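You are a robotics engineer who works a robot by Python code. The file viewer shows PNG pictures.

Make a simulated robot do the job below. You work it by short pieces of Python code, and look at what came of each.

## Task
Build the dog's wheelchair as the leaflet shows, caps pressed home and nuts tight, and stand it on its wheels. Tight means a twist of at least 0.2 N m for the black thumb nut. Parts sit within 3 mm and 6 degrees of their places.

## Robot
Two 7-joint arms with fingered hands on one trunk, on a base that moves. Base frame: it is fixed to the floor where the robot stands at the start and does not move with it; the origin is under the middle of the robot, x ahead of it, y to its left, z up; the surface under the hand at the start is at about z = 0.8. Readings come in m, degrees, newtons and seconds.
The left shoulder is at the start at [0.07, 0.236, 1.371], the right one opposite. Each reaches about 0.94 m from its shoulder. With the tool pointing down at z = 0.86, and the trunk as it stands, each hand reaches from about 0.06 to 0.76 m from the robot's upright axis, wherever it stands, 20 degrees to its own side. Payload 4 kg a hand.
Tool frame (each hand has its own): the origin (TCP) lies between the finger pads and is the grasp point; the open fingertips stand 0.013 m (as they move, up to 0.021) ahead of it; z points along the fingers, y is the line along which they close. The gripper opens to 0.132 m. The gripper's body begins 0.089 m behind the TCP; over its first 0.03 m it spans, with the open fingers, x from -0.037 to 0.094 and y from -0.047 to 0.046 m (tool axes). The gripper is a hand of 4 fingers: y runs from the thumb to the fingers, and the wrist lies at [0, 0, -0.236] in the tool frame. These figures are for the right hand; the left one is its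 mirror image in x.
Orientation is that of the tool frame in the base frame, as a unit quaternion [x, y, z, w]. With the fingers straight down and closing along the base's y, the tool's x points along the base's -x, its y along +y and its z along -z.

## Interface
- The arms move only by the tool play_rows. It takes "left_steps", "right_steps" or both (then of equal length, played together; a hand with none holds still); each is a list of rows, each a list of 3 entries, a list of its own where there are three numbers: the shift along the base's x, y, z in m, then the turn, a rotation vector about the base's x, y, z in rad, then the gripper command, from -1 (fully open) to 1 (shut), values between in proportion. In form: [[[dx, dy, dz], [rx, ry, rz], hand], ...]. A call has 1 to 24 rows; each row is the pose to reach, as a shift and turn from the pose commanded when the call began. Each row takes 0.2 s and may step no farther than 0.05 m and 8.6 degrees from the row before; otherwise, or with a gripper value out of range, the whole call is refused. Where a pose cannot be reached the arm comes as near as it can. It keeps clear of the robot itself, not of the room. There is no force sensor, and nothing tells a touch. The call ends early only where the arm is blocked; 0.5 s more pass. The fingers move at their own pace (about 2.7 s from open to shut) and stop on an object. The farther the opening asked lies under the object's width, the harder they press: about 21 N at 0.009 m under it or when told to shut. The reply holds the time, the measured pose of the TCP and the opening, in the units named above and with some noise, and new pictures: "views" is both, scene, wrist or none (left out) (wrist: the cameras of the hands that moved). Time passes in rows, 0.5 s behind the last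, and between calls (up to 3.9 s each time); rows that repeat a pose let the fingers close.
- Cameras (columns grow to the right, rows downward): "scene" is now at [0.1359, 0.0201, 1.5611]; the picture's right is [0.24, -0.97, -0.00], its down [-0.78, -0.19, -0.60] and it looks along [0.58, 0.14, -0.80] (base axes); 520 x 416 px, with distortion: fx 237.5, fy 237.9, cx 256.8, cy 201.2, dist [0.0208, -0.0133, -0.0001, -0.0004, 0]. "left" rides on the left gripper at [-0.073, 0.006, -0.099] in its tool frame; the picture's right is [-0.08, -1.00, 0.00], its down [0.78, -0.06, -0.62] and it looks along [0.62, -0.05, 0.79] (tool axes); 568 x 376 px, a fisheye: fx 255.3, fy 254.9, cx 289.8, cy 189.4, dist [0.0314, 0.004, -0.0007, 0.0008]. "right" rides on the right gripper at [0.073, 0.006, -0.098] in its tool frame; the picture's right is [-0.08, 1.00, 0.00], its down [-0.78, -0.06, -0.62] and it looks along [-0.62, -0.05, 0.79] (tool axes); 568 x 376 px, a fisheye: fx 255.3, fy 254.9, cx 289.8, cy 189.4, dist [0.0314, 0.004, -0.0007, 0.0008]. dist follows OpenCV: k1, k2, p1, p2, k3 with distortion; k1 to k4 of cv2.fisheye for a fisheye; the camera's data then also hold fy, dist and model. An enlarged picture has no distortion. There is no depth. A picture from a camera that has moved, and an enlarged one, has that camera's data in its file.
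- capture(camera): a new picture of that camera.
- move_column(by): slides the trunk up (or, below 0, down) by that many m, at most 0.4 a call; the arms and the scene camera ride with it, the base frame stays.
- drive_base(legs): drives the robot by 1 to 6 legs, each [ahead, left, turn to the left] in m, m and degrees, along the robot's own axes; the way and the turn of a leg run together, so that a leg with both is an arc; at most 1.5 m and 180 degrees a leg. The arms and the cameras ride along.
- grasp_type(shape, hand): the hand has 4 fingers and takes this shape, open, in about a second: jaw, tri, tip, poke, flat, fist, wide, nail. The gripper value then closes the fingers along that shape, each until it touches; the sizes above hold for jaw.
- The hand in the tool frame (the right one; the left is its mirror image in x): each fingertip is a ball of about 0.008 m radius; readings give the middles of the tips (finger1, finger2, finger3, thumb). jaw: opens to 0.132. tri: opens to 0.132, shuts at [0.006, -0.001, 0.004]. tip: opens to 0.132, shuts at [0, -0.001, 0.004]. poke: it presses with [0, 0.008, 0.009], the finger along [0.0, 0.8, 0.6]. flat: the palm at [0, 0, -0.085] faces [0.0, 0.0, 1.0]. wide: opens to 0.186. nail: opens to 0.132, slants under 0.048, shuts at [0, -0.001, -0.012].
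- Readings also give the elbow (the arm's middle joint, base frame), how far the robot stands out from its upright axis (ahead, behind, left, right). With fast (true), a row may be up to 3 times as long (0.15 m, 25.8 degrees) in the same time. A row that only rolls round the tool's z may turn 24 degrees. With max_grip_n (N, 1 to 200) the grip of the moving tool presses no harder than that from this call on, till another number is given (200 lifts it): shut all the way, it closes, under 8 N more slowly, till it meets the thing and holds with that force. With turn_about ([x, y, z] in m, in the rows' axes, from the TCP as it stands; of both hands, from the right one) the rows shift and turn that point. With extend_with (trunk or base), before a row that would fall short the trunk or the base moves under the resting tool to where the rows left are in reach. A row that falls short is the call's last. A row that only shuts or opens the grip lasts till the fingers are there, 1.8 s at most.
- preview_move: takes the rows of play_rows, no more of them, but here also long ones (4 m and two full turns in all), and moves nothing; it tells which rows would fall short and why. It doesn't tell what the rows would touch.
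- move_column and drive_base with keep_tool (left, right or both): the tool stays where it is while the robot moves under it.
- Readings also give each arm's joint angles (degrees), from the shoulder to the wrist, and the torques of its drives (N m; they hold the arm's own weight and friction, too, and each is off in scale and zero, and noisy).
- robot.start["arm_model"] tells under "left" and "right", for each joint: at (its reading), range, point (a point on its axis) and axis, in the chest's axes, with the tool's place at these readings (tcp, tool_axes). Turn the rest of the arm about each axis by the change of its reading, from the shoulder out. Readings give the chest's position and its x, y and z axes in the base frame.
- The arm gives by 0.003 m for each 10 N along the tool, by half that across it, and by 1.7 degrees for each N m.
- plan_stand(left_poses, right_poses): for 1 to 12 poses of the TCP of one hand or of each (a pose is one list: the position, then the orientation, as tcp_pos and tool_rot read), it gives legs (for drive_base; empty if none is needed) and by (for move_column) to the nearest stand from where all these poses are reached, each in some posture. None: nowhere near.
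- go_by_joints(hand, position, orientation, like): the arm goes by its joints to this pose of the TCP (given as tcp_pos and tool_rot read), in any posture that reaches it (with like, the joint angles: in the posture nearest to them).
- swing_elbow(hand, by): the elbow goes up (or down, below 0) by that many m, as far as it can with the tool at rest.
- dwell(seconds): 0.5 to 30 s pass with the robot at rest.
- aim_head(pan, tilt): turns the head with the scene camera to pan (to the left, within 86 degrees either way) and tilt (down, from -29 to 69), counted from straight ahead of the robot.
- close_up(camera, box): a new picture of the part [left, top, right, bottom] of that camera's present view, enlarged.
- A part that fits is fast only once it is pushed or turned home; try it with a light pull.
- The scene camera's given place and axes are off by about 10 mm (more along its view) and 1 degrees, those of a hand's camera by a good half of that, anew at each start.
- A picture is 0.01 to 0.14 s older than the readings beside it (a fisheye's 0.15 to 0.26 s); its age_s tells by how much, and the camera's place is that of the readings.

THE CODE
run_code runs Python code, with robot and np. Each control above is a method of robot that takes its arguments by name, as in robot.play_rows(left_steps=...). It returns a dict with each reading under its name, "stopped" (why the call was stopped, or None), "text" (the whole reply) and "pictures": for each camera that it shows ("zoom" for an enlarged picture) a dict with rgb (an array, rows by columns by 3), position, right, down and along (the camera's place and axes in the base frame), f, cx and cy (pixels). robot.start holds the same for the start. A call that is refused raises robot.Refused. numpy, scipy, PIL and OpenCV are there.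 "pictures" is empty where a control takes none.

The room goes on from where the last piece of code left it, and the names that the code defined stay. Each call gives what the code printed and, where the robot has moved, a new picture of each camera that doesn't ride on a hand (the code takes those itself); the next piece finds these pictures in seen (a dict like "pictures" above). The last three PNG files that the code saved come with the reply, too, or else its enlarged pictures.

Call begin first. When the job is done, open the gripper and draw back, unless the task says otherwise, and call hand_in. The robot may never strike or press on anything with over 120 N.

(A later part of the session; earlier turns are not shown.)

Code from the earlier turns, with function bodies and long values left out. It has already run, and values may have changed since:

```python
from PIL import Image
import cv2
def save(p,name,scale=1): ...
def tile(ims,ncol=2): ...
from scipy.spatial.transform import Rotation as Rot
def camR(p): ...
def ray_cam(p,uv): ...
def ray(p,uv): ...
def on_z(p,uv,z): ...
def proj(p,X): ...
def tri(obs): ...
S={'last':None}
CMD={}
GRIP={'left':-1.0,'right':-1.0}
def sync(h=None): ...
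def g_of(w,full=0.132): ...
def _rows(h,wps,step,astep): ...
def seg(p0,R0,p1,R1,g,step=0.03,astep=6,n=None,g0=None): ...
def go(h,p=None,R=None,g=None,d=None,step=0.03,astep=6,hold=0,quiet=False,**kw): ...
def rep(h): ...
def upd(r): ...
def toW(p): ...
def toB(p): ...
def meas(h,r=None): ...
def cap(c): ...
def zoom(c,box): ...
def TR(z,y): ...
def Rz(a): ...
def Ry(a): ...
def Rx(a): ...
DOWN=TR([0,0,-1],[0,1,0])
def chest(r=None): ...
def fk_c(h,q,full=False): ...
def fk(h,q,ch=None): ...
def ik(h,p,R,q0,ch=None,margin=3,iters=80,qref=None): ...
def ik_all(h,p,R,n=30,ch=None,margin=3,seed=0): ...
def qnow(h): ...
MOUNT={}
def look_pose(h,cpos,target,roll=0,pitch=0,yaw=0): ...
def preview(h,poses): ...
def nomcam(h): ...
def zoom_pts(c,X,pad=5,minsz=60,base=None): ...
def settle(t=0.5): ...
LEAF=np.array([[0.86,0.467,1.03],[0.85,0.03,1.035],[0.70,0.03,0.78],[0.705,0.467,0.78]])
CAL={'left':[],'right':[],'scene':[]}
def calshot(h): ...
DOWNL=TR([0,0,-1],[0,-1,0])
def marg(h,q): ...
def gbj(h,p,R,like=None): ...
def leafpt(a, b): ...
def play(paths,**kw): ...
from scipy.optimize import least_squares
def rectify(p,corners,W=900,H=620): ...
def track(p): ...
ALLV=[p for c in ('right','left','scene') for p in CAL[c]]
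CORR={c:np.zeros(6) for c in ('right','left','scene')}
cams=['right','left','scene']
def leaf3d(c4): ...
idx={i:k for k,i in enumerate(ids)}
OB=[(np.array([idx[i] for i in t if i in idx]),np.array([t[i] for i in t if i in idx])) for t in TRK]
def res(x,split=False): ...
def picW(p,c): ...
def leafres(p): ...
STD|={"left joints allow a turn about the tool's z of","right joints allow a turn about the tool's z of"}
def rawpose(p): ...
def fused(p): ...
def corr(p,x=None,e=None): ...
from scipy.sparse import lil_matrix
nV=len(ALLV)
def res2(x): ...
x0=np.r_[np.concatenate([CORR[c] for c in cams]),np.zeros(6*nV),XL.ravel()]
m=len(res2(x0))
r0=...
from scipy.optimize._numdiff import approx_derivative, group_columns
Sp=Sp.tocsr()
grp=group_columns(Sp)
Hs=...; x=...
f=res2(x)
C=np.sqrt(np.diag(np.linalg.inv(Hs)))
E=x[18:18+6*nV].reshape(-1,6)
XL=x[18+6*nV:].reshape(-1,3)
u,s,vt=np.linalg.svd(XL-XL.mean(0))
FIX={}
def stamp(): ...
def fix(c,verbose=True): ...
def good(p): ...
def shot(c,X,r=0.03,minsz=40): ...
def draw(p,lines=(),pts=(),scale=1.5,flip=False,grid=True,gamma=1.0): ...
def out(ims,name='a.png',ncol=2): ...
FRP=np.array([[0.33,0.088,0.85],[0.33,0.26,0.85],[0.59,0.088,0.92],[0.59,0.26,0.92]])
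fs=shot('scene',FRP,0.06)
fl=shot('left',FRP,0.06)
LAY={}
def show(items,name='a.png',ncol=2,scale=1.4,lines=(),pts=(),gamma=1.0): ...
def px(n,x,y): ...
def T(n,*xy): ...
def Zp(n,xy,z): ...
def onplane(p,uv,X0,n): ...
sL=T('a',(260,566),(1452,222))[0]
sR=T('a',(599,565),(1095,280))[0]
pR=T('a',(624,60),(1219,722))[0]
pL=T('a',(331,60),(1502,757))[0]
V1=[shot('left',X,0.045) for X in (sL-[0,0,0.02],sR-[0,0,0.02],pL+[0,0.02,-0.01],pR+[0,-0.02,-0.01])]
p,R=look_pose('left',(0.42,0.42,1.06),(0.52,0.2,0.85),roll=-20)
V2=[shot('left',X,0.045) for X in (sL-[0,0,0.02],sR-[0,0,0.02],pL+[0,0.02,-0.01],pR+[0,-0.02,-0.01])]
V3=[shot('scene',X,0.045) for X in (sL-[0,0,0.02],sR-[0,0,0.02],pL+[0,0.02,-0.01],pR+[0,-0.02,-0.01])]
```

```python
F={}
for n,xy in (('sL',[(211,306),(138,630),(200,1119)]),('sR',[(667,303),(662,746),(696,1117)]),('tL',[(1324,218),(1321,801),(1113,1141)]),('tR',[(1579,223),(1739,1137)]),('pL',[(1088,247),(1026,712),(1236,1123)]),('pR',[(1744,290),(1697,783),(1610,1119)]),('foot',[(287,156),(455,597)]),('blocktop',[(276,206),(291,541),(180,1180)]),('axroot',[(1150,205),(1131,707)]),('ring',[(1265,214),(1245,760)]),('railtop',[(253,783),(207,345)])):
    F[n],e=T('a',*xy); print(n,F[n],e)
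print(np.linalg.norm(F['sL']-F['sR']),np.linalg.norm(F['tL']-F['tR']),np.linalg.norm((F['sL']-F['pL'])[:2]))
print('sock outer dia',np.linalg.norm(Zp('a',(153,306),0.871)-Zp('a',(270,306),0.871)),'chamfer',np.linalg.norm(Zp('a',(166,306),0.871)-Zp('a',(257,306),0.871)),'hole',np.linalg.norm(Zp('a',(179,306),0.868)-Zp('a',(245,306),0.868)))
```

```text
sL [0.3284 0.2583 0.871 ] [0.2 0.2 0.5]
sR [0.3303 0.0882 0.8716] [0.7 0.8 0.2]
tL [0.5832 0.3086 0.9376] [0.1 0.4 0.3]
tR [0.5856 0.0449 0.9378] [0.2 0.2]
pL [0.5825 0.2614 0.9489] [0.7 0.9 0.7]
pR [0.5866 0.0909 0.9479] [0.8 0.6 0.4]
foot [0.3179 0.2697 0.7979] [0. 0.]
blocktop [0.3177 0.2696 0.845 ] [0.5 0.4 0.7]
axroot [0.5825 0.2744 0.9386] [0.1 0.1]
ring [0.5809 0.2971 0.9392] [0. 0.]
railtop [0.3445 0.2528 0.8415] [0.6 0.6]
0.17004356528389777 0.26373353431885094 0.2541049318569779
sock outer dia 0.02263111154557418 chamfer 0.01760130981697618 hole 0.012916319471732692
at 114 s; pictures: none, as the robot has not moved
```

```python
ZT=0.797
def circ(c,n,r,N=40):
    n=np.array(n,float); n/=np.linalg.norm(n); a=np.cross(n,[1,0,0] if abs(n[0])<0.9 else [0,1,0]); a/=np.linalg.norm(a); b=np.cross(n,a)
    t=np.linspace(0,2*np.pi,N+1)[:,None]; return np.array(c)+r*(np.cos(t)*a+np.sin(t)*b)
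def box(lo,hi):
    x0,y0,z0=lo; x1,y1,z1=hi
    return [np.array([[x0,y0,z],[x1,y0,z],[x1,y1,z],[x0,y1,z],[x0,y0,z]]) for z in (z0,z1)]+[np.array([[x,y,z0],[x,y,z1]]) for x in (x0,x1) for y in (y0,y1)]
FP=dict(w=0.085,L=0.255,blk=0.0115,bh=0.048,sock=0.074,r0=0.0295,r1=0.0445,post=0.151,ax=0.1408,root=0.098,tip=0.132)
def frame_local():
    P=FP; L=[]
    for s in (1,-1):
        y=s*P['w']
        for x in (0,-P['L']): L+=box((x-P['blk'],y-P['blk'],0),(x+P['blk'],y+P['blk'],P['bh']))
        L+=box((-P['L']+P['blk'],y-0.0075,P['r0']),(-P['blk'],y+0.0075,P['r1']))
        L+=box((-0.0075,y-0.0075,P['bh']),(0.0075,y+0.0075,P['post']))
        L+=[circ((-P['L'],y,P['sock']),(0,0,1),0.0113),circ((-P['L'],y,P['sock']-0.0025),(0,0,1),0.0064)]
        L+=[circ((0,s*P['root'],P['ax']),(0,1,0),0.004),circ((0,s*(P['tip']-0.002),P['ax']),(0,1,0),0.004),circ((0,s*P['tip'],P['ax']),(0,1,0),0.0025),circ((0,s*P['root'],P['ax']),(0,1,0),0.007)]
    L+=box((-0.0075,-P['w']+P['blk'],P['r0']),(0.0075,P['w']-P['blk'],P['r1']))
    return L
def place(L,pose): return [pose[0]+pose[1].apply(l) for l in L]
FR=(np.array([0.5844,0.1765,ZT]),Rz(0.65))
show(V1+V2+V3,'a.png',4,0.85,lines=place(frame_local(),FR),gamma=0.8)
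go('left',[0.45,0.40,1.08],DOWNL)
p,R=look_pose('right',(0.33,-0.16,1.12),(0.60,-0.17,0.84)); print(p,R.apply([0,0,1]))
go('right',p,R); settle(); fix('right'); fix('scene')
TP=np.array([[0.47,-0.05,0.8],[0.85,-0.05,0.85],[0.85,-0.33,0.8],[0.47,-0.33,0.8],[0.5,-0.1,0.95]])
t1=shot('right',TP,0.0); t2=shot('scene',TP,0.01)
show([t1,t2],'b.png',2,1.65)
```

```text
left t 116.6 pos [0.4458 0.398  1.08  ] err mm [-4.2 -2.   0. ] rot err [-0.3 -0.   0.3] w 0.1318 q [120.0, 70.2, -121.1, 113.9, -83.2, 8.0, 42.0]
[ 0.4128 -0.1636  1.0294] [ 0.1025 -0.02   -0.9945]
right t 118.6 pos [ 0.4112 -0.1666  1.0292] err mm [-1.6 -3.  -0.2] rot err [ 0.1  0.1 -0.1] w 0.1317 q [115.4, 32.7, -126.1, 131.6, -61.4, -3.6, 89.4]
fix right 82 [ 0.13  0.59 -0.46] [ 0.01 -0.    0.02] rms 0.041
fix scene 141 [-0.14  0.04  0.23] [-0.01 -0.   -0.  ] rms 0.046
at 119 s; pictures: scene, a.png, b.png
```

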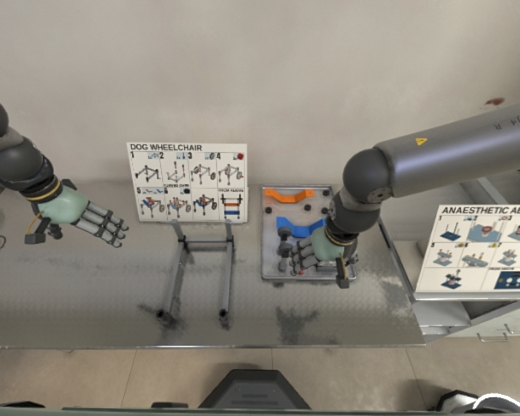

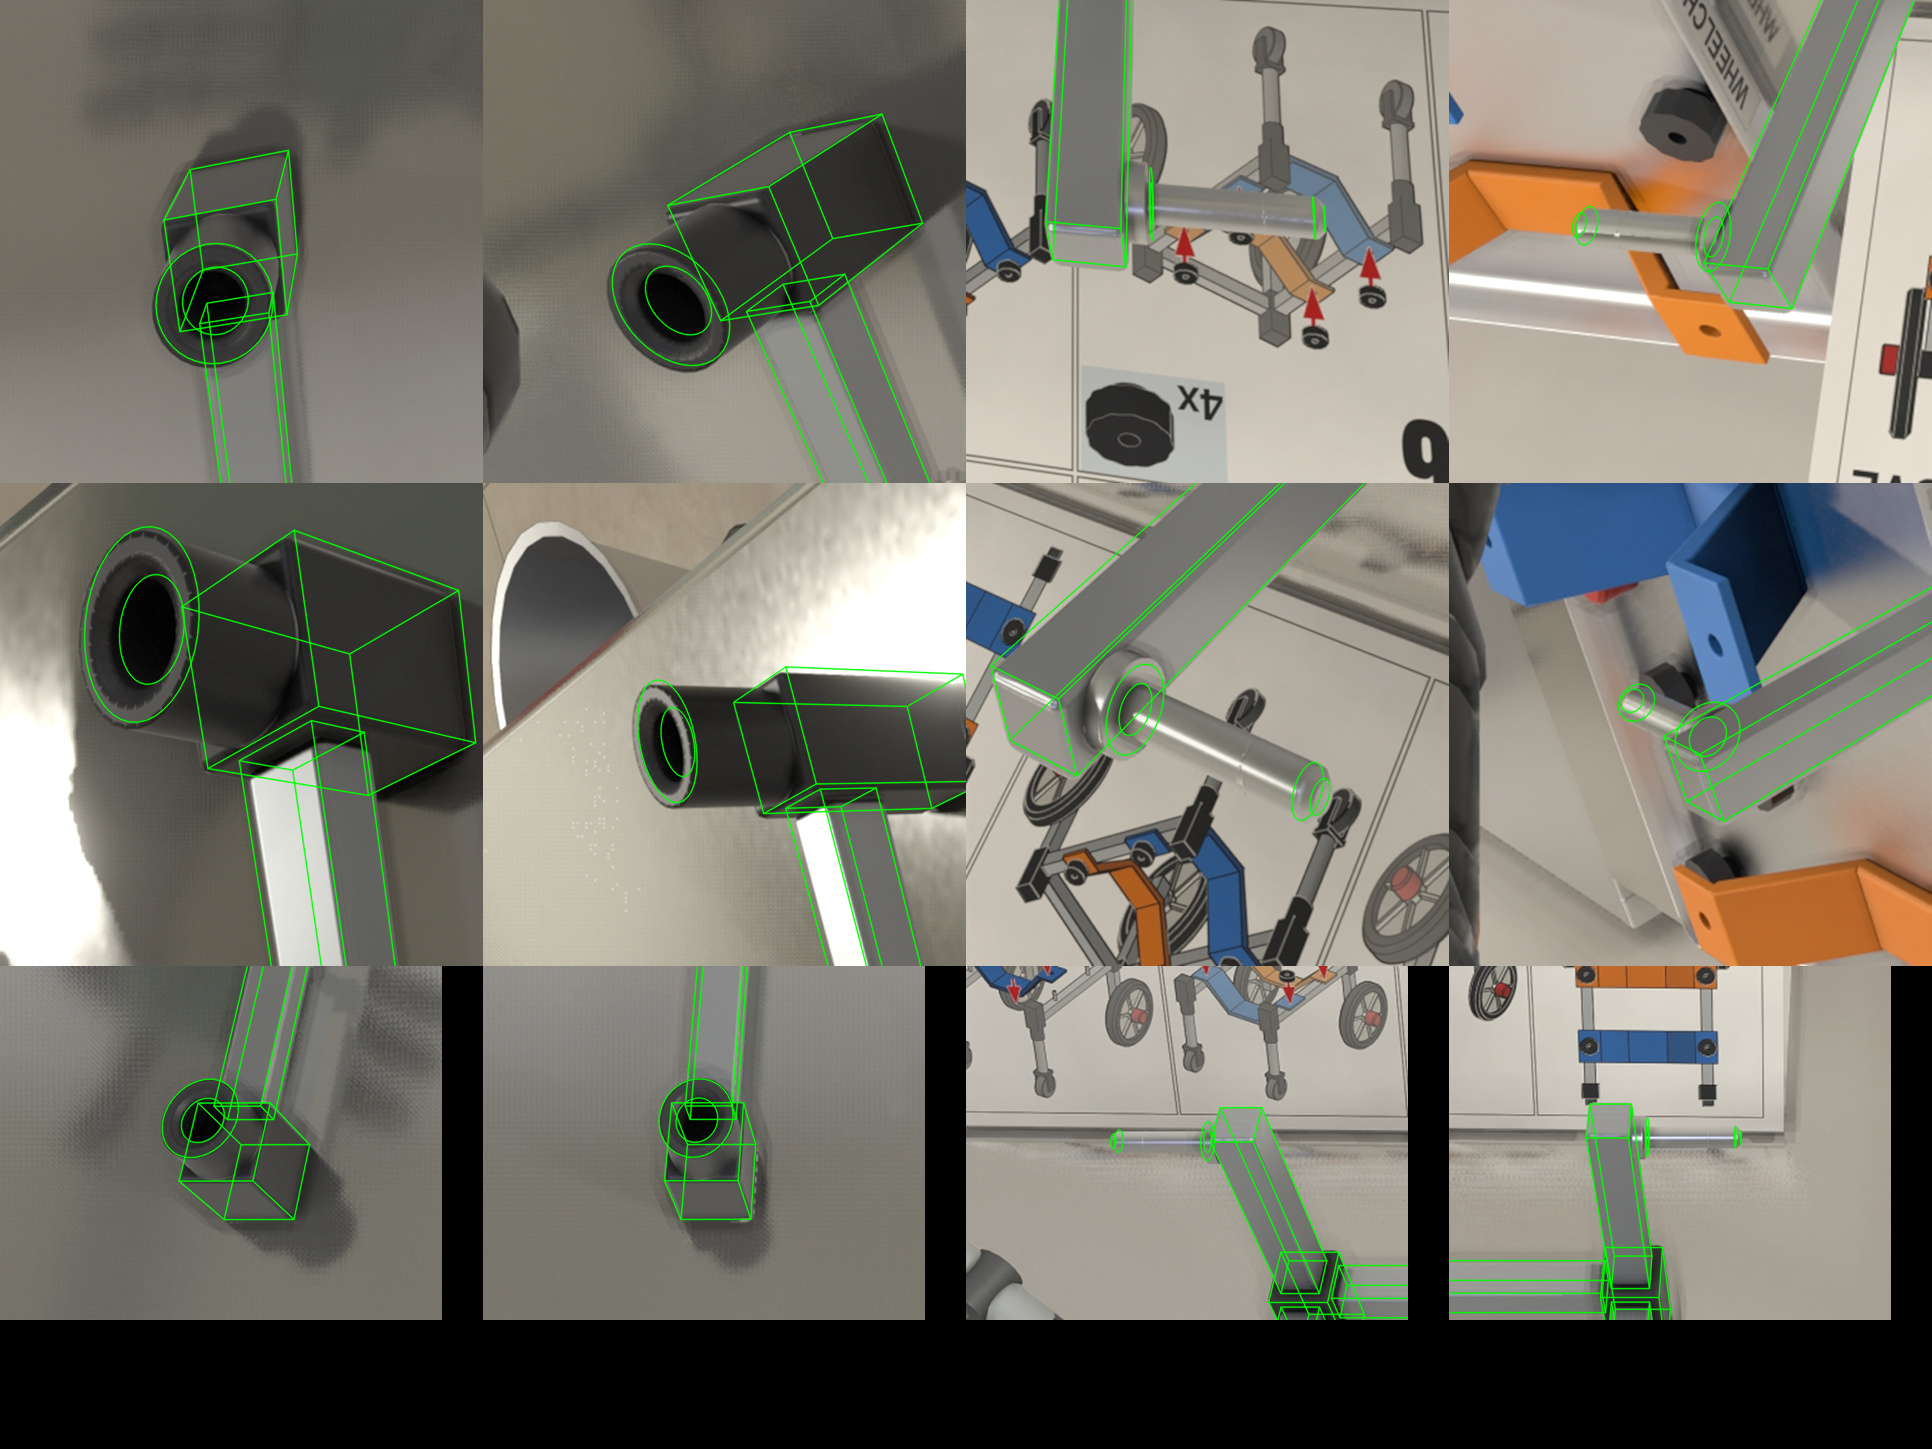

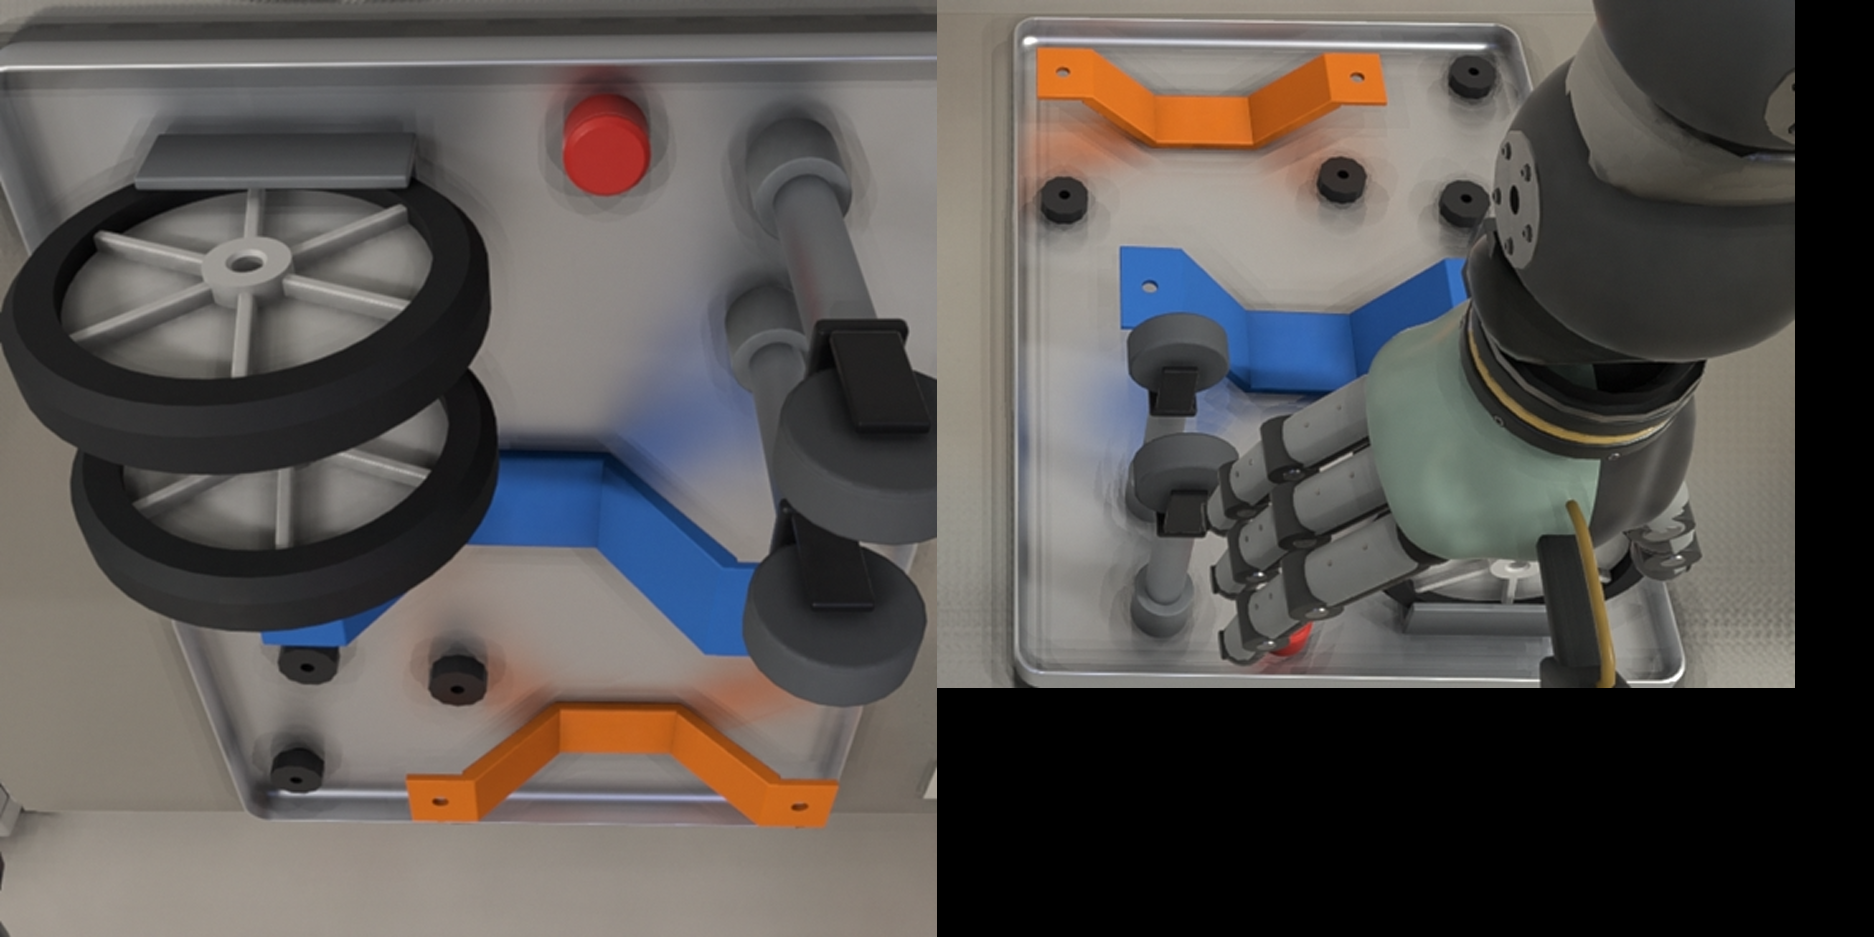

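```python
FP['L']=0.254
P0={}
for n,a,b in (('oL',(799,805),(1062,72)),('oR',(440,801),(1357,77)),('nut_far',(296,780),(1473,72)),('nut_mid',(457,689),(1343,174)),('nut_R',(307,667),(1466,198)),('hub1',(247,260),(1517,567)),('fork1',(893,428),(1188,492)),('fork2',(842,606),(1179,368)),('cast1base',(800,185),(1164,601))):
    P0[n],e=T('b',a,b); print(n,P0[n],e)
c1=np.array([P0['cast1base'][0],P0['cast1base'][1],0.88])
a1=shot('right',[c1,c1+[0.055,0,0]],0.085); a2=shot('right',[P0['hub1'],P0['hub1']+[0.055,0,0]],0.075)
go('right',[0.42,-0.30,1.12],DOWN); settle(); fix('scene'); fix('right')
b1=shot('scene',[c1,c1+[0.055,0,0]],0.07); b2=shot('scene',[P0['hub1'],P0['hub1']+[0.055,0,0]],0.075)
b3=shot('right',[c1,c1+[0.055,0,0]],0.085); b4=shot('right',[P0['hub1'],P0['hub1']+[0.055,0,0]],0.075)
t3=shot('scene',TP,0.01); t4=shot('right',TP,0.0)
show([a1,b1,b3,a2,b2,b4],'a.png',3,1.1,gamma=0.8)
```

```text
oL [ 0.8025 -0.0492  0.8492] [0.1 0.1]
oR [ 0.7999 -0.219   0.8504] [0.3 0.3]
nut_far [ 0.8321 -0.2986  0.8209] [0.4 0.4]
nut_mid [ 0.7523 -0.2099  0.82  ] [0.4 0.4]
nut_R [ 0.7361 -0.2775  0.8197] [0.4 0.4]
hub1 [ 0.4832 -0.2424  0.8756] [0.3 0.3]
fork1 [ 0.4834 -0.0898  0.9412] [0.3 0.3]
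fork2 [ 0.5439 -0.0901  0.9406] [0. 0.]
cast1base [ 0.4895 -0.0908  0.8264] [1.2 1.2]
right t 120.9 pos [ 0.4183 -0.3006  1.1213] err mm [-1.7 -0.6  1.3] rot err [ 0.  -0.2  0.2] w 0.1317 q [132.1, 57.4, -128.1, 128.2, -75.7, 15.7, 65.3]
fix scene 141 [-0.17  0.11  0.22] [-0.01  0.01 -0.  ] rms 0.045
fix right 107 [ 1.58  1.25 -0.31] [0.02 0.02 0.02] rms 0.056
at 121 s; pictures: scene, a.png
```

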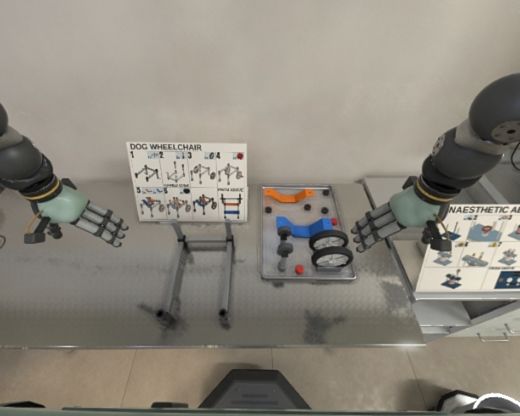

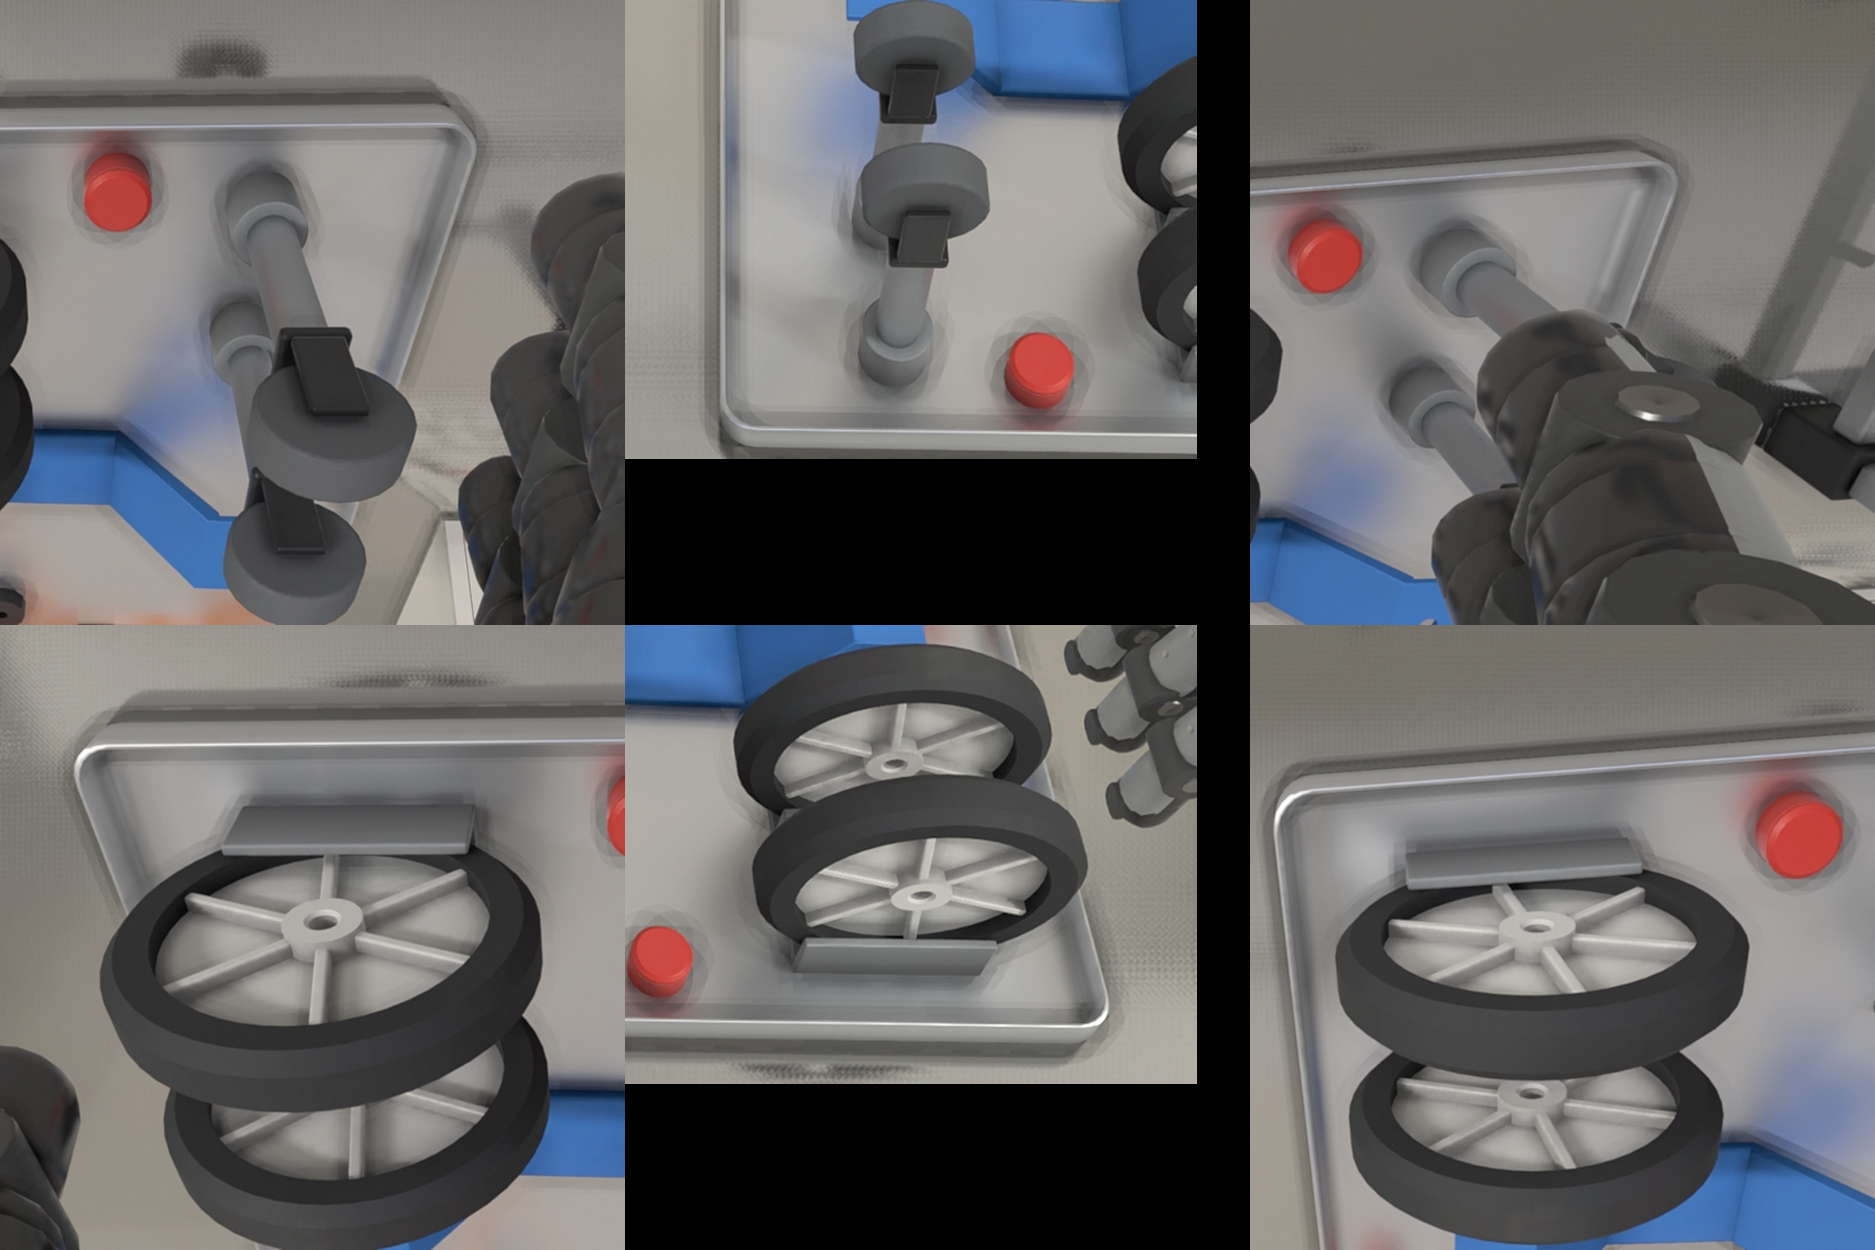

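```python
for n,xy in (('hub1',[(322,919),(924,893),(1537,927)]),('hub2',[(894,763),(1531,1092)]),('cap1',[(117,201),(1040,364),(1321,259)]),('cup1',[(270,224),(897,335),(1486,281)]),('f1a',[(309,415),(950,212)]),('f1b',[(368,413),(908,212)]),('f2a',[(277,552),(937,66)]),('f2b',[(324,550),(897,66)]),('pl1a',[(281,329),(948,266)]),('pl1b',[(351,329),(891,266)]),('slot_a',[(223,854),(997,942),(1408,888)]),('slot_b',[(470,851),(804,940),(1642,871)]),('slot_foot',[(475,805),(794,975),(1627,835)])):
    P0[n],e=T('a',*xy); print(n,P0[n],e)
def caster_local(): # origin on the stem axis at the wheel's centre; x = wheel axle; z up (upside down state)
    C=CP; L=[circ((s*C['t'],0,0),(1,0,0),C['R']) for s in (1,-1)]
    L+=box((-C['f'],-0.007,-0.026),(C['f'],0.007,0.003))[:2]
    L+=[circ((0,0,z),(0,0,1),C['rs']) for z in (-0.03,-0.06,-0.09,C['sh'])]
    return L
CP=dict(t=0.008,R=0.0225,f=0.0115,rs=0.008,sh=-0.11)
def wheel_local(): # origin at centre; y = axle
    L=[circ((0,s*0.010,0),(0,1,0),0.0635) for s in (1,-1)]+[circ((0,s*0.005,0),(0,1,0),WP['R']) for s in (1,-1)]+[circ((0,s*0.010,0),(0,1,0),0.054) for s in (1,-1)]
    L+=[circ((0,s*WP['h'],0),(0,1,0),r) for s in (1,-1) for r in (0.013,0.0063)]
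    return L
WP=dict(R=0.0675,h=0.011)
CA=[(np.array([0.4945,-0.0900,0.938]),Rz(0)),(np.array([0.555,-0.0900,0.938]),Rz(0))]
WH=[(P0['hub1']+[0.011,0,0],Rz(90)),(P0['hub2']+[0.011,0,0],Rz(90))]
L=sum([place(caster_local(),c) for c in CA],[])+sum([place(wheel_local(),c) for c in WH],[])
show([a1,b1,b3,a2,b2,b4],'a.png',3,1.1,gamma=0.8,lines=L)
show([t3,t4],'b.png',2,1.65)
```

```text
hub1 [ 0.4875 -0.2452  0.8701] [1.1 1.1 0.5]
hub2 [ 0.5474 -0.2456  0.87  ] [0.2 0.2]
cap1 [ 0.4866 -0.148   0.8133] [1.5 0.7 0.8]
cup1 [ 0.4908 -0.0898  0.8305] [1.9 1.2 3. ]
f1a [ 0.4834 -0.0982  0.9421] [0.6 0.6]
f1b [ 0.4821 -0.0831  0.9434] [0.1 0.1]
f2a [ 0.5428 -0.0979  0.9423] [0.2 0.2]
f2b [ 0.5427 -0.0831  0.9417] [0.1 0.1]
pl1a [ 0.4803 -0.1008  0.9074] [0.2 0.2]
pl1b [ 0.4799 -0.0802  0.9079] [0.3 0.3]
slot_a [ 0.4855 -0.2847  0.8329] [0.8 1.3 0.6]
slot_b [ 0.486  -0.2048  0.8318] [0.9 1.2 0.7]
slot_foot [ 0.4825 -0.2053  0.8061] [1.3 1.4 0.4]
at 121 s; pictures: a.png, b.png
```

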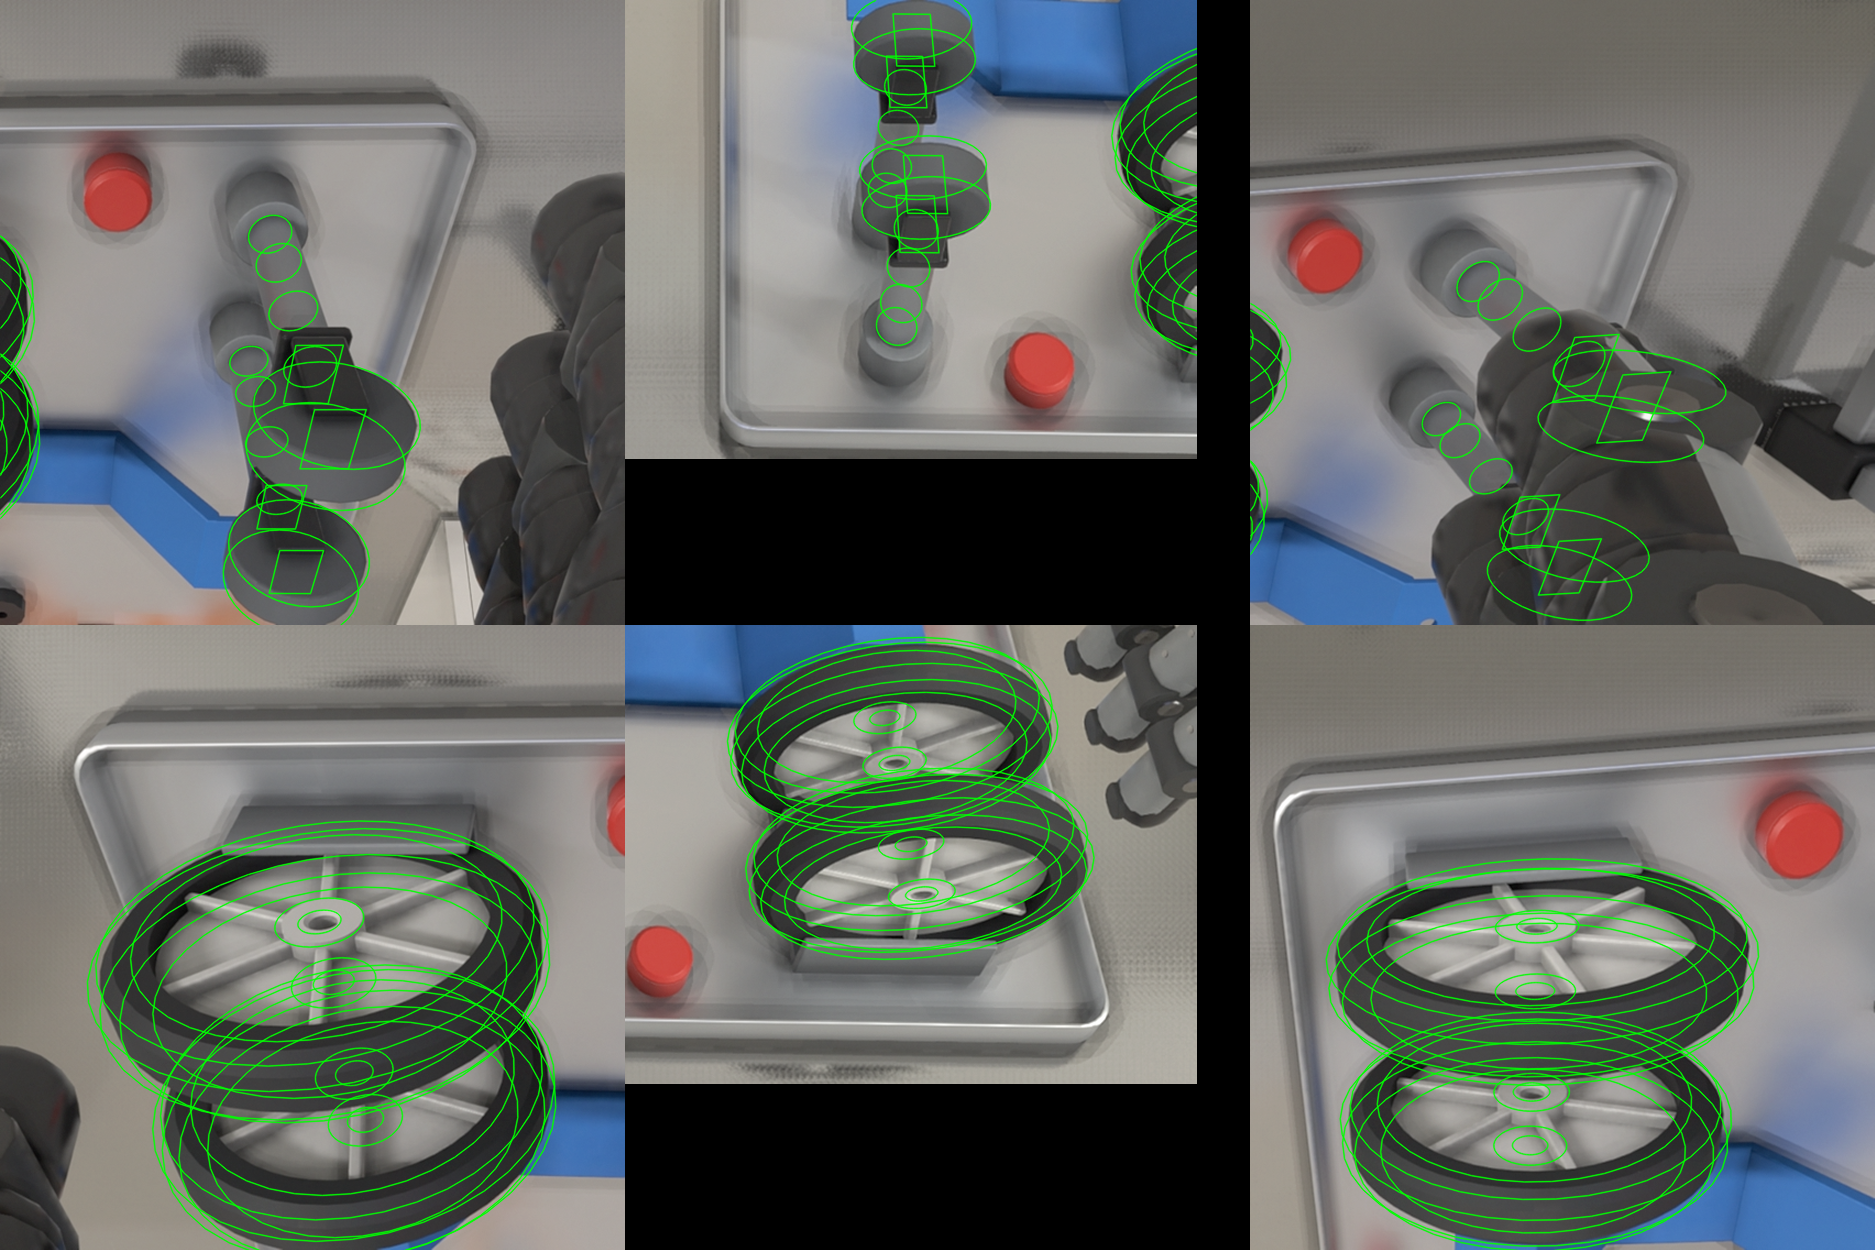

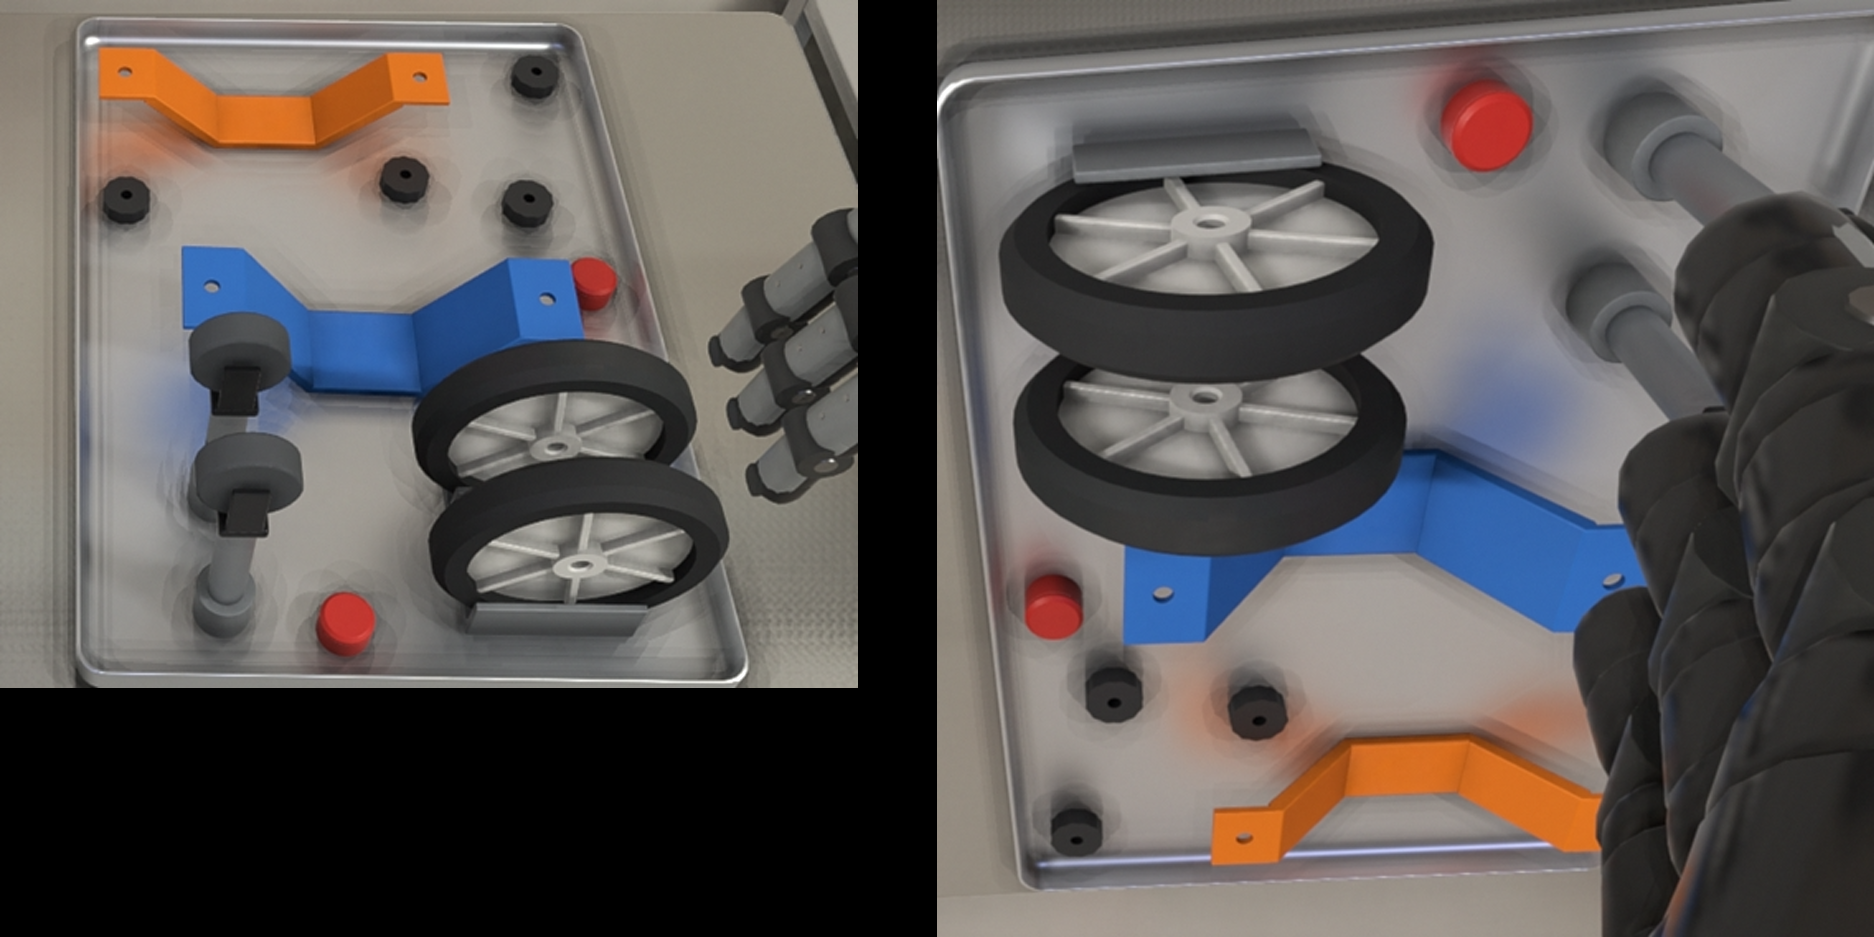

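```python
for n,xy in (('cap1',[(346,615),(1491,133)]),('cap2',[(595,277),(1053,617)]),('bL',[(212,287),(1613,579)]),('bR',[(547,298),(1163,593)]),('nut_R',[(529,198),(1114,703)]),('nut_mid',[(406,174),(1259,719)]),('nut_far',[(536,72),(1077,839)]),('oR',[(419,77),(1244,838)])):
    X,e=T('b',*xy); print(n,X,e)
    if n not in ('nut_R','nut_mid','nut_far','oR'): P0[n]=X
P0['nut_L']=Zp('b',(126,195),0.82); print(P0['nut_L'])
def shape(h,s):
    r=upd(robot.grasp_type(shape=s,hand=h)); GRIP[h]=-1.0; return r
def grip(h,w=None,g=None,n=2,**kw):
    g=g_of(w) if g is None else g
    p,R=CMD[h]; r=play({h:[(p,R,g)]*n},**kw); return r
def tips(h,pose=None):
    p,R=pose or meas(h); return p+R.apply(np.array(S['last'][h+'_fingertips']))
Rs=TR([0,1,0],[0.81,0,0.58])
print(preview('right',[(np.array([0.42,0.0,1.2]),Rs)])['text'])
go('right',[0.42,0.0,1.2],Rs,step=0.04,astep=8)
HV=[]
def handshot(tag):
    settle(); p,R=meas('right'); z=shot('scene',[p+R.apply([0,0,-0.055])],0.08); HV.append(z)
    L=[circ(t,R.apply([1,0,0]),0.008) for t in tips('right')]+[p+R.apply([[0,y,0],[0,y,-0.12]]) for y in (-0.04,-0.02,0.02,0.04)]+[p+R.apply([[0,-0.05,z],[0,0.05,z]]) for z in (0,-0.04,-0.08)]
    print(tag,S['last']['right_gripper_width'],S['last']['right_fingertips'])
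    im=draw(z,L,scale=1.2,grid=False); cv2.putText(im,tag,(10,25),0,0.8,(255,255,0),2); return im
ims=[]
grip('right',0.05); ims.append(handshot('jaw 50'))
grip('right',0.02); ims.append(handshot('jaw 20'))
shape('right','tri'); grip('right',0.028,n=3); ims.append(handshot('tri 28'))
shape('right','tip'); grip('right',0.028,n=3); ims.append(handshot('tip 28'))
shape('right','nail'); grip('right',0.05,n=3); ims.append(handshot('nail 50'))
grip('right',0.035); ims.append(handshot('nail 35'))
out(ims,'a.png',3)
```

```text
cap1 [ 0.4855 -0.1474  0.8186] [0.1 0.1]
cap2 [ 0.6787 -0.3026  0.8241] [0.1 0.1]
bL [ 0.6413 -0.0895  0.8638] [0.1 0.1]
bR [ 0.6355 -0.2589  0.8648] [0.2 0.2]
nut_R [ 0.7349 -0.2774  0.8216] [0.2 0.2]
nut_mid [ 0.7514 -0.2101  0.8209] [0.3 0.3]
nut_far [ 0.8315 -0.2989  0.8213] [0.1 0.1]
oR [ 0.8    -0.2191  0.8506] [0.2 0.2]
[ 0.7351 -0.05    0.82  ]
every row is in reach
right fingertips at the last pose, as now bent (base frame): [[0.638, 0.148, 1.262], [0.651, 0.145, 1.243], [0.664, 0.141, 1.224], [0.534, 0.175, 1.156]]
right t 124.5 pos [ 0.4186 -0.001   1.2003] err mm [-1.4 -1.   0.3] rot err [ 0.   0.3 -0.1] w 0.1317 q [79.0, 62.5, -109.1, 124.6, 10.1, 28.8, 121.4]
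jaw 50 0.0497 [[0.0231, 0.0331, 0.0048], [0.0003, 0.0329, 0.0049], [-0.0223, 0.0333, 0.0048], [-0.0002, -0.0339, 0.0041]]
jaw 20 0.02 [[0.023, 0.0187, 0.0046], [0.0008, 0.0182, 0.0052], [-0.0226, 0.0176, 0.0055], [-0.0001, -0.0184, 0.0043]]
tri 28 0.0273 [[0.0229, 0.0222, 0.0061], [-0.0007, 0.0218, 0.0054], [-0.0226, 0.1028, -0.0132], [-0.0001, -0.0252, 0.0041]]
tip 28 0.0291 [[0.0222, 0.1024, -0.0127], [-0.0005, 0.0215, 0.0044], [-0.0226, 0.1028, -0.0132], [0.0003, -0.0244, 0.0035]]
nail 50 0.0494 [[0.0231, 0.1034, -0.013], [0.0002, 0.0331, -0.0096], [-0.023, 0.102, -0.0118], [0.0001, -0.0347, -0.0108]]
nail 35 0.035 [[0.0232, 0.1016, -0.0108], [-0.0001, 0.0262, -0.0118], [-0.0239, 0.1016, -0.0111], [-0.0009, -0.0272, -0.0118]]
at 145 s; pictures: scene, a.png
```

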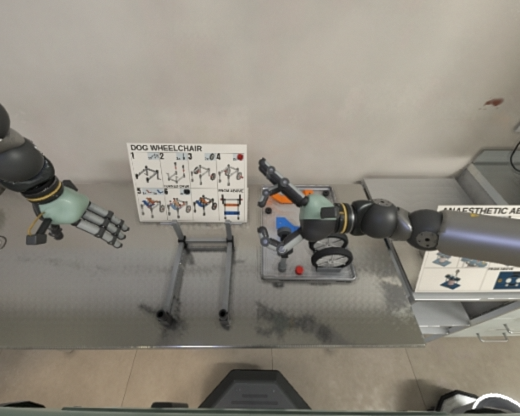

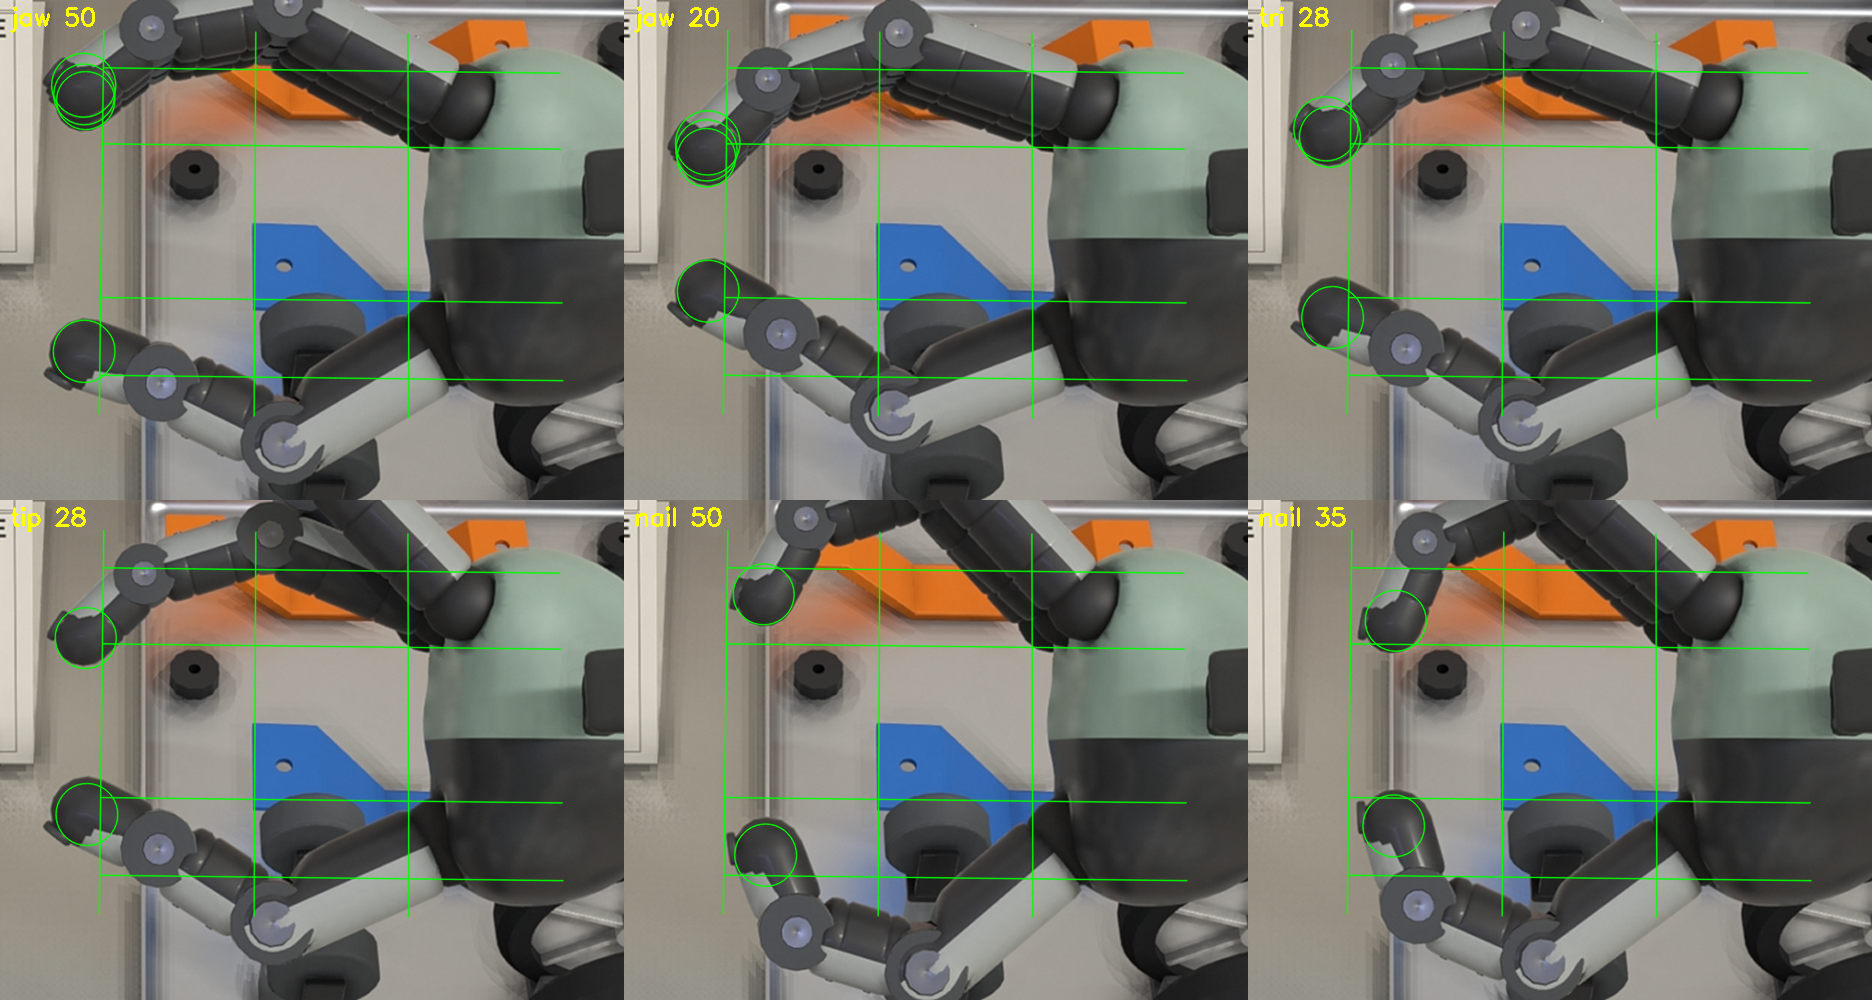

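```python
def tool_est(h,usefix=False):
    if usefix: fix(h,False)
    return good(cap(h))['tool']
def servo(h,p,R=None,n=1,usefix=False,k=0.8,tol=0.0007,**kw):
    R=R if R is not None else CMD[h][1]; p=np.array(p,float)
    r=go(h,p,R,quiet=True,**kw)
    if r.get('bad'): rep(h); return None
    for i in range(n+1):
        settle(); pe,Re=tool_est(h,usefix); e=pe-p; er=(Re*R.inv()).as_rotvec()
        if i==n or (np.linalg.norm(e)<tol and np.degrees(np.linalg.norm(er))<0.4): break
        CMD[h]=(p+k*e,Rot.from_rotvec(k*er)*R); go(h,p,R,quiet=True)
    print(h,'servo',p,'err',(e*1000).round(1),np.degrees(er).round(2),'q',qnow(h)); return pe,Re
shape('right','jaw'); grip('right',0.04,n=2)
Rc=Rz(90)*DOWN
G1=np.array([0.4940,-0.0903,0.938+0.011+0.0045])
print(preview('right',[(G1+[0,0,0.15],Rc),(G1,Rc),(G1+[0,0,0.1],Rc),(np.array([0.3303,0.0882,1.05]),DOWN),(np.array([0.3303,0.0882,0.99]),DOWN),(np.array([0.3284,0.2583,1.05]),DOWN),(np.array([0.3284,0.2583,0.99]),DOWN)])['text'])
go('right',[0.46,-0.1,1.12],DOWN,step=0.04,astep=8)
servo('right',G1+[0,0,0.04],Rc,astep=8)
fix('scene')
CA=[(np.array([0.4940,-0.0903,0.938]),Rz(0)),(np.array([0.5542,-0.0903,0.938]),Rz(0))]; CP['R']=0.022; CP['t']=0.0075
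L=sum([place(caster_local(),c) for c in CA],[])+[circ(t,(0,1,0),0.008) for t in tips('right')]
c1v=shot('right',[CA[0][0],CA[0][0]+[0,0,0.03]],0.05); c2v=shot('right',[CA[0][0]-[0,0,0.1]],0.05)
show([c1v,c2v],'a.png',2,1.5,lines=L,gamma=0.8)
```

```text
right hand would fall short: row 6, 7 (row 6: joint 2, 5 at its end (1 is at the shoulder); short by 0.054 m and 0.0 degrees; no clear posture reaches the last pose from here; it does with the base 0.0 m ahead and 0.1 to the left; it does with the tool turned by [13.0, 7.0, 0.0] degrees about the base axes; with extend_with the robot looks for a place from which the rows are in reach)
right fingertips at the last pose, as now bent (base frame): [[0.556, 0.461, 0.985], [0.578, 0.456, 0.985], [0.6, 0.449, 0.985], [0.563, 0.4, 0.986]]
right t 151.4 pos [ 0.4576 -0.1007  1.1201] err mm [-2.4 -0.7  0.1] rot err [ 0.2  0.1 -0.3] w 0.0401 q [127.0, 22.1, -123.7, 117.4, -58.3, 22.1, 91.4]
right servo [ 0.494  -0.0903  0.9935] err [-0.8 -0.9  0. ] [-0.02  0.09 -0.09] q [ 110.    16.  -128.9  105.1  -53.4   10.4   -4.3]
fix scene 141 [-0.26  0.03  0.34] [-0.01  0.01 -0.  ] rms 0.047
at 156 s; pictures: scene, a.png
```

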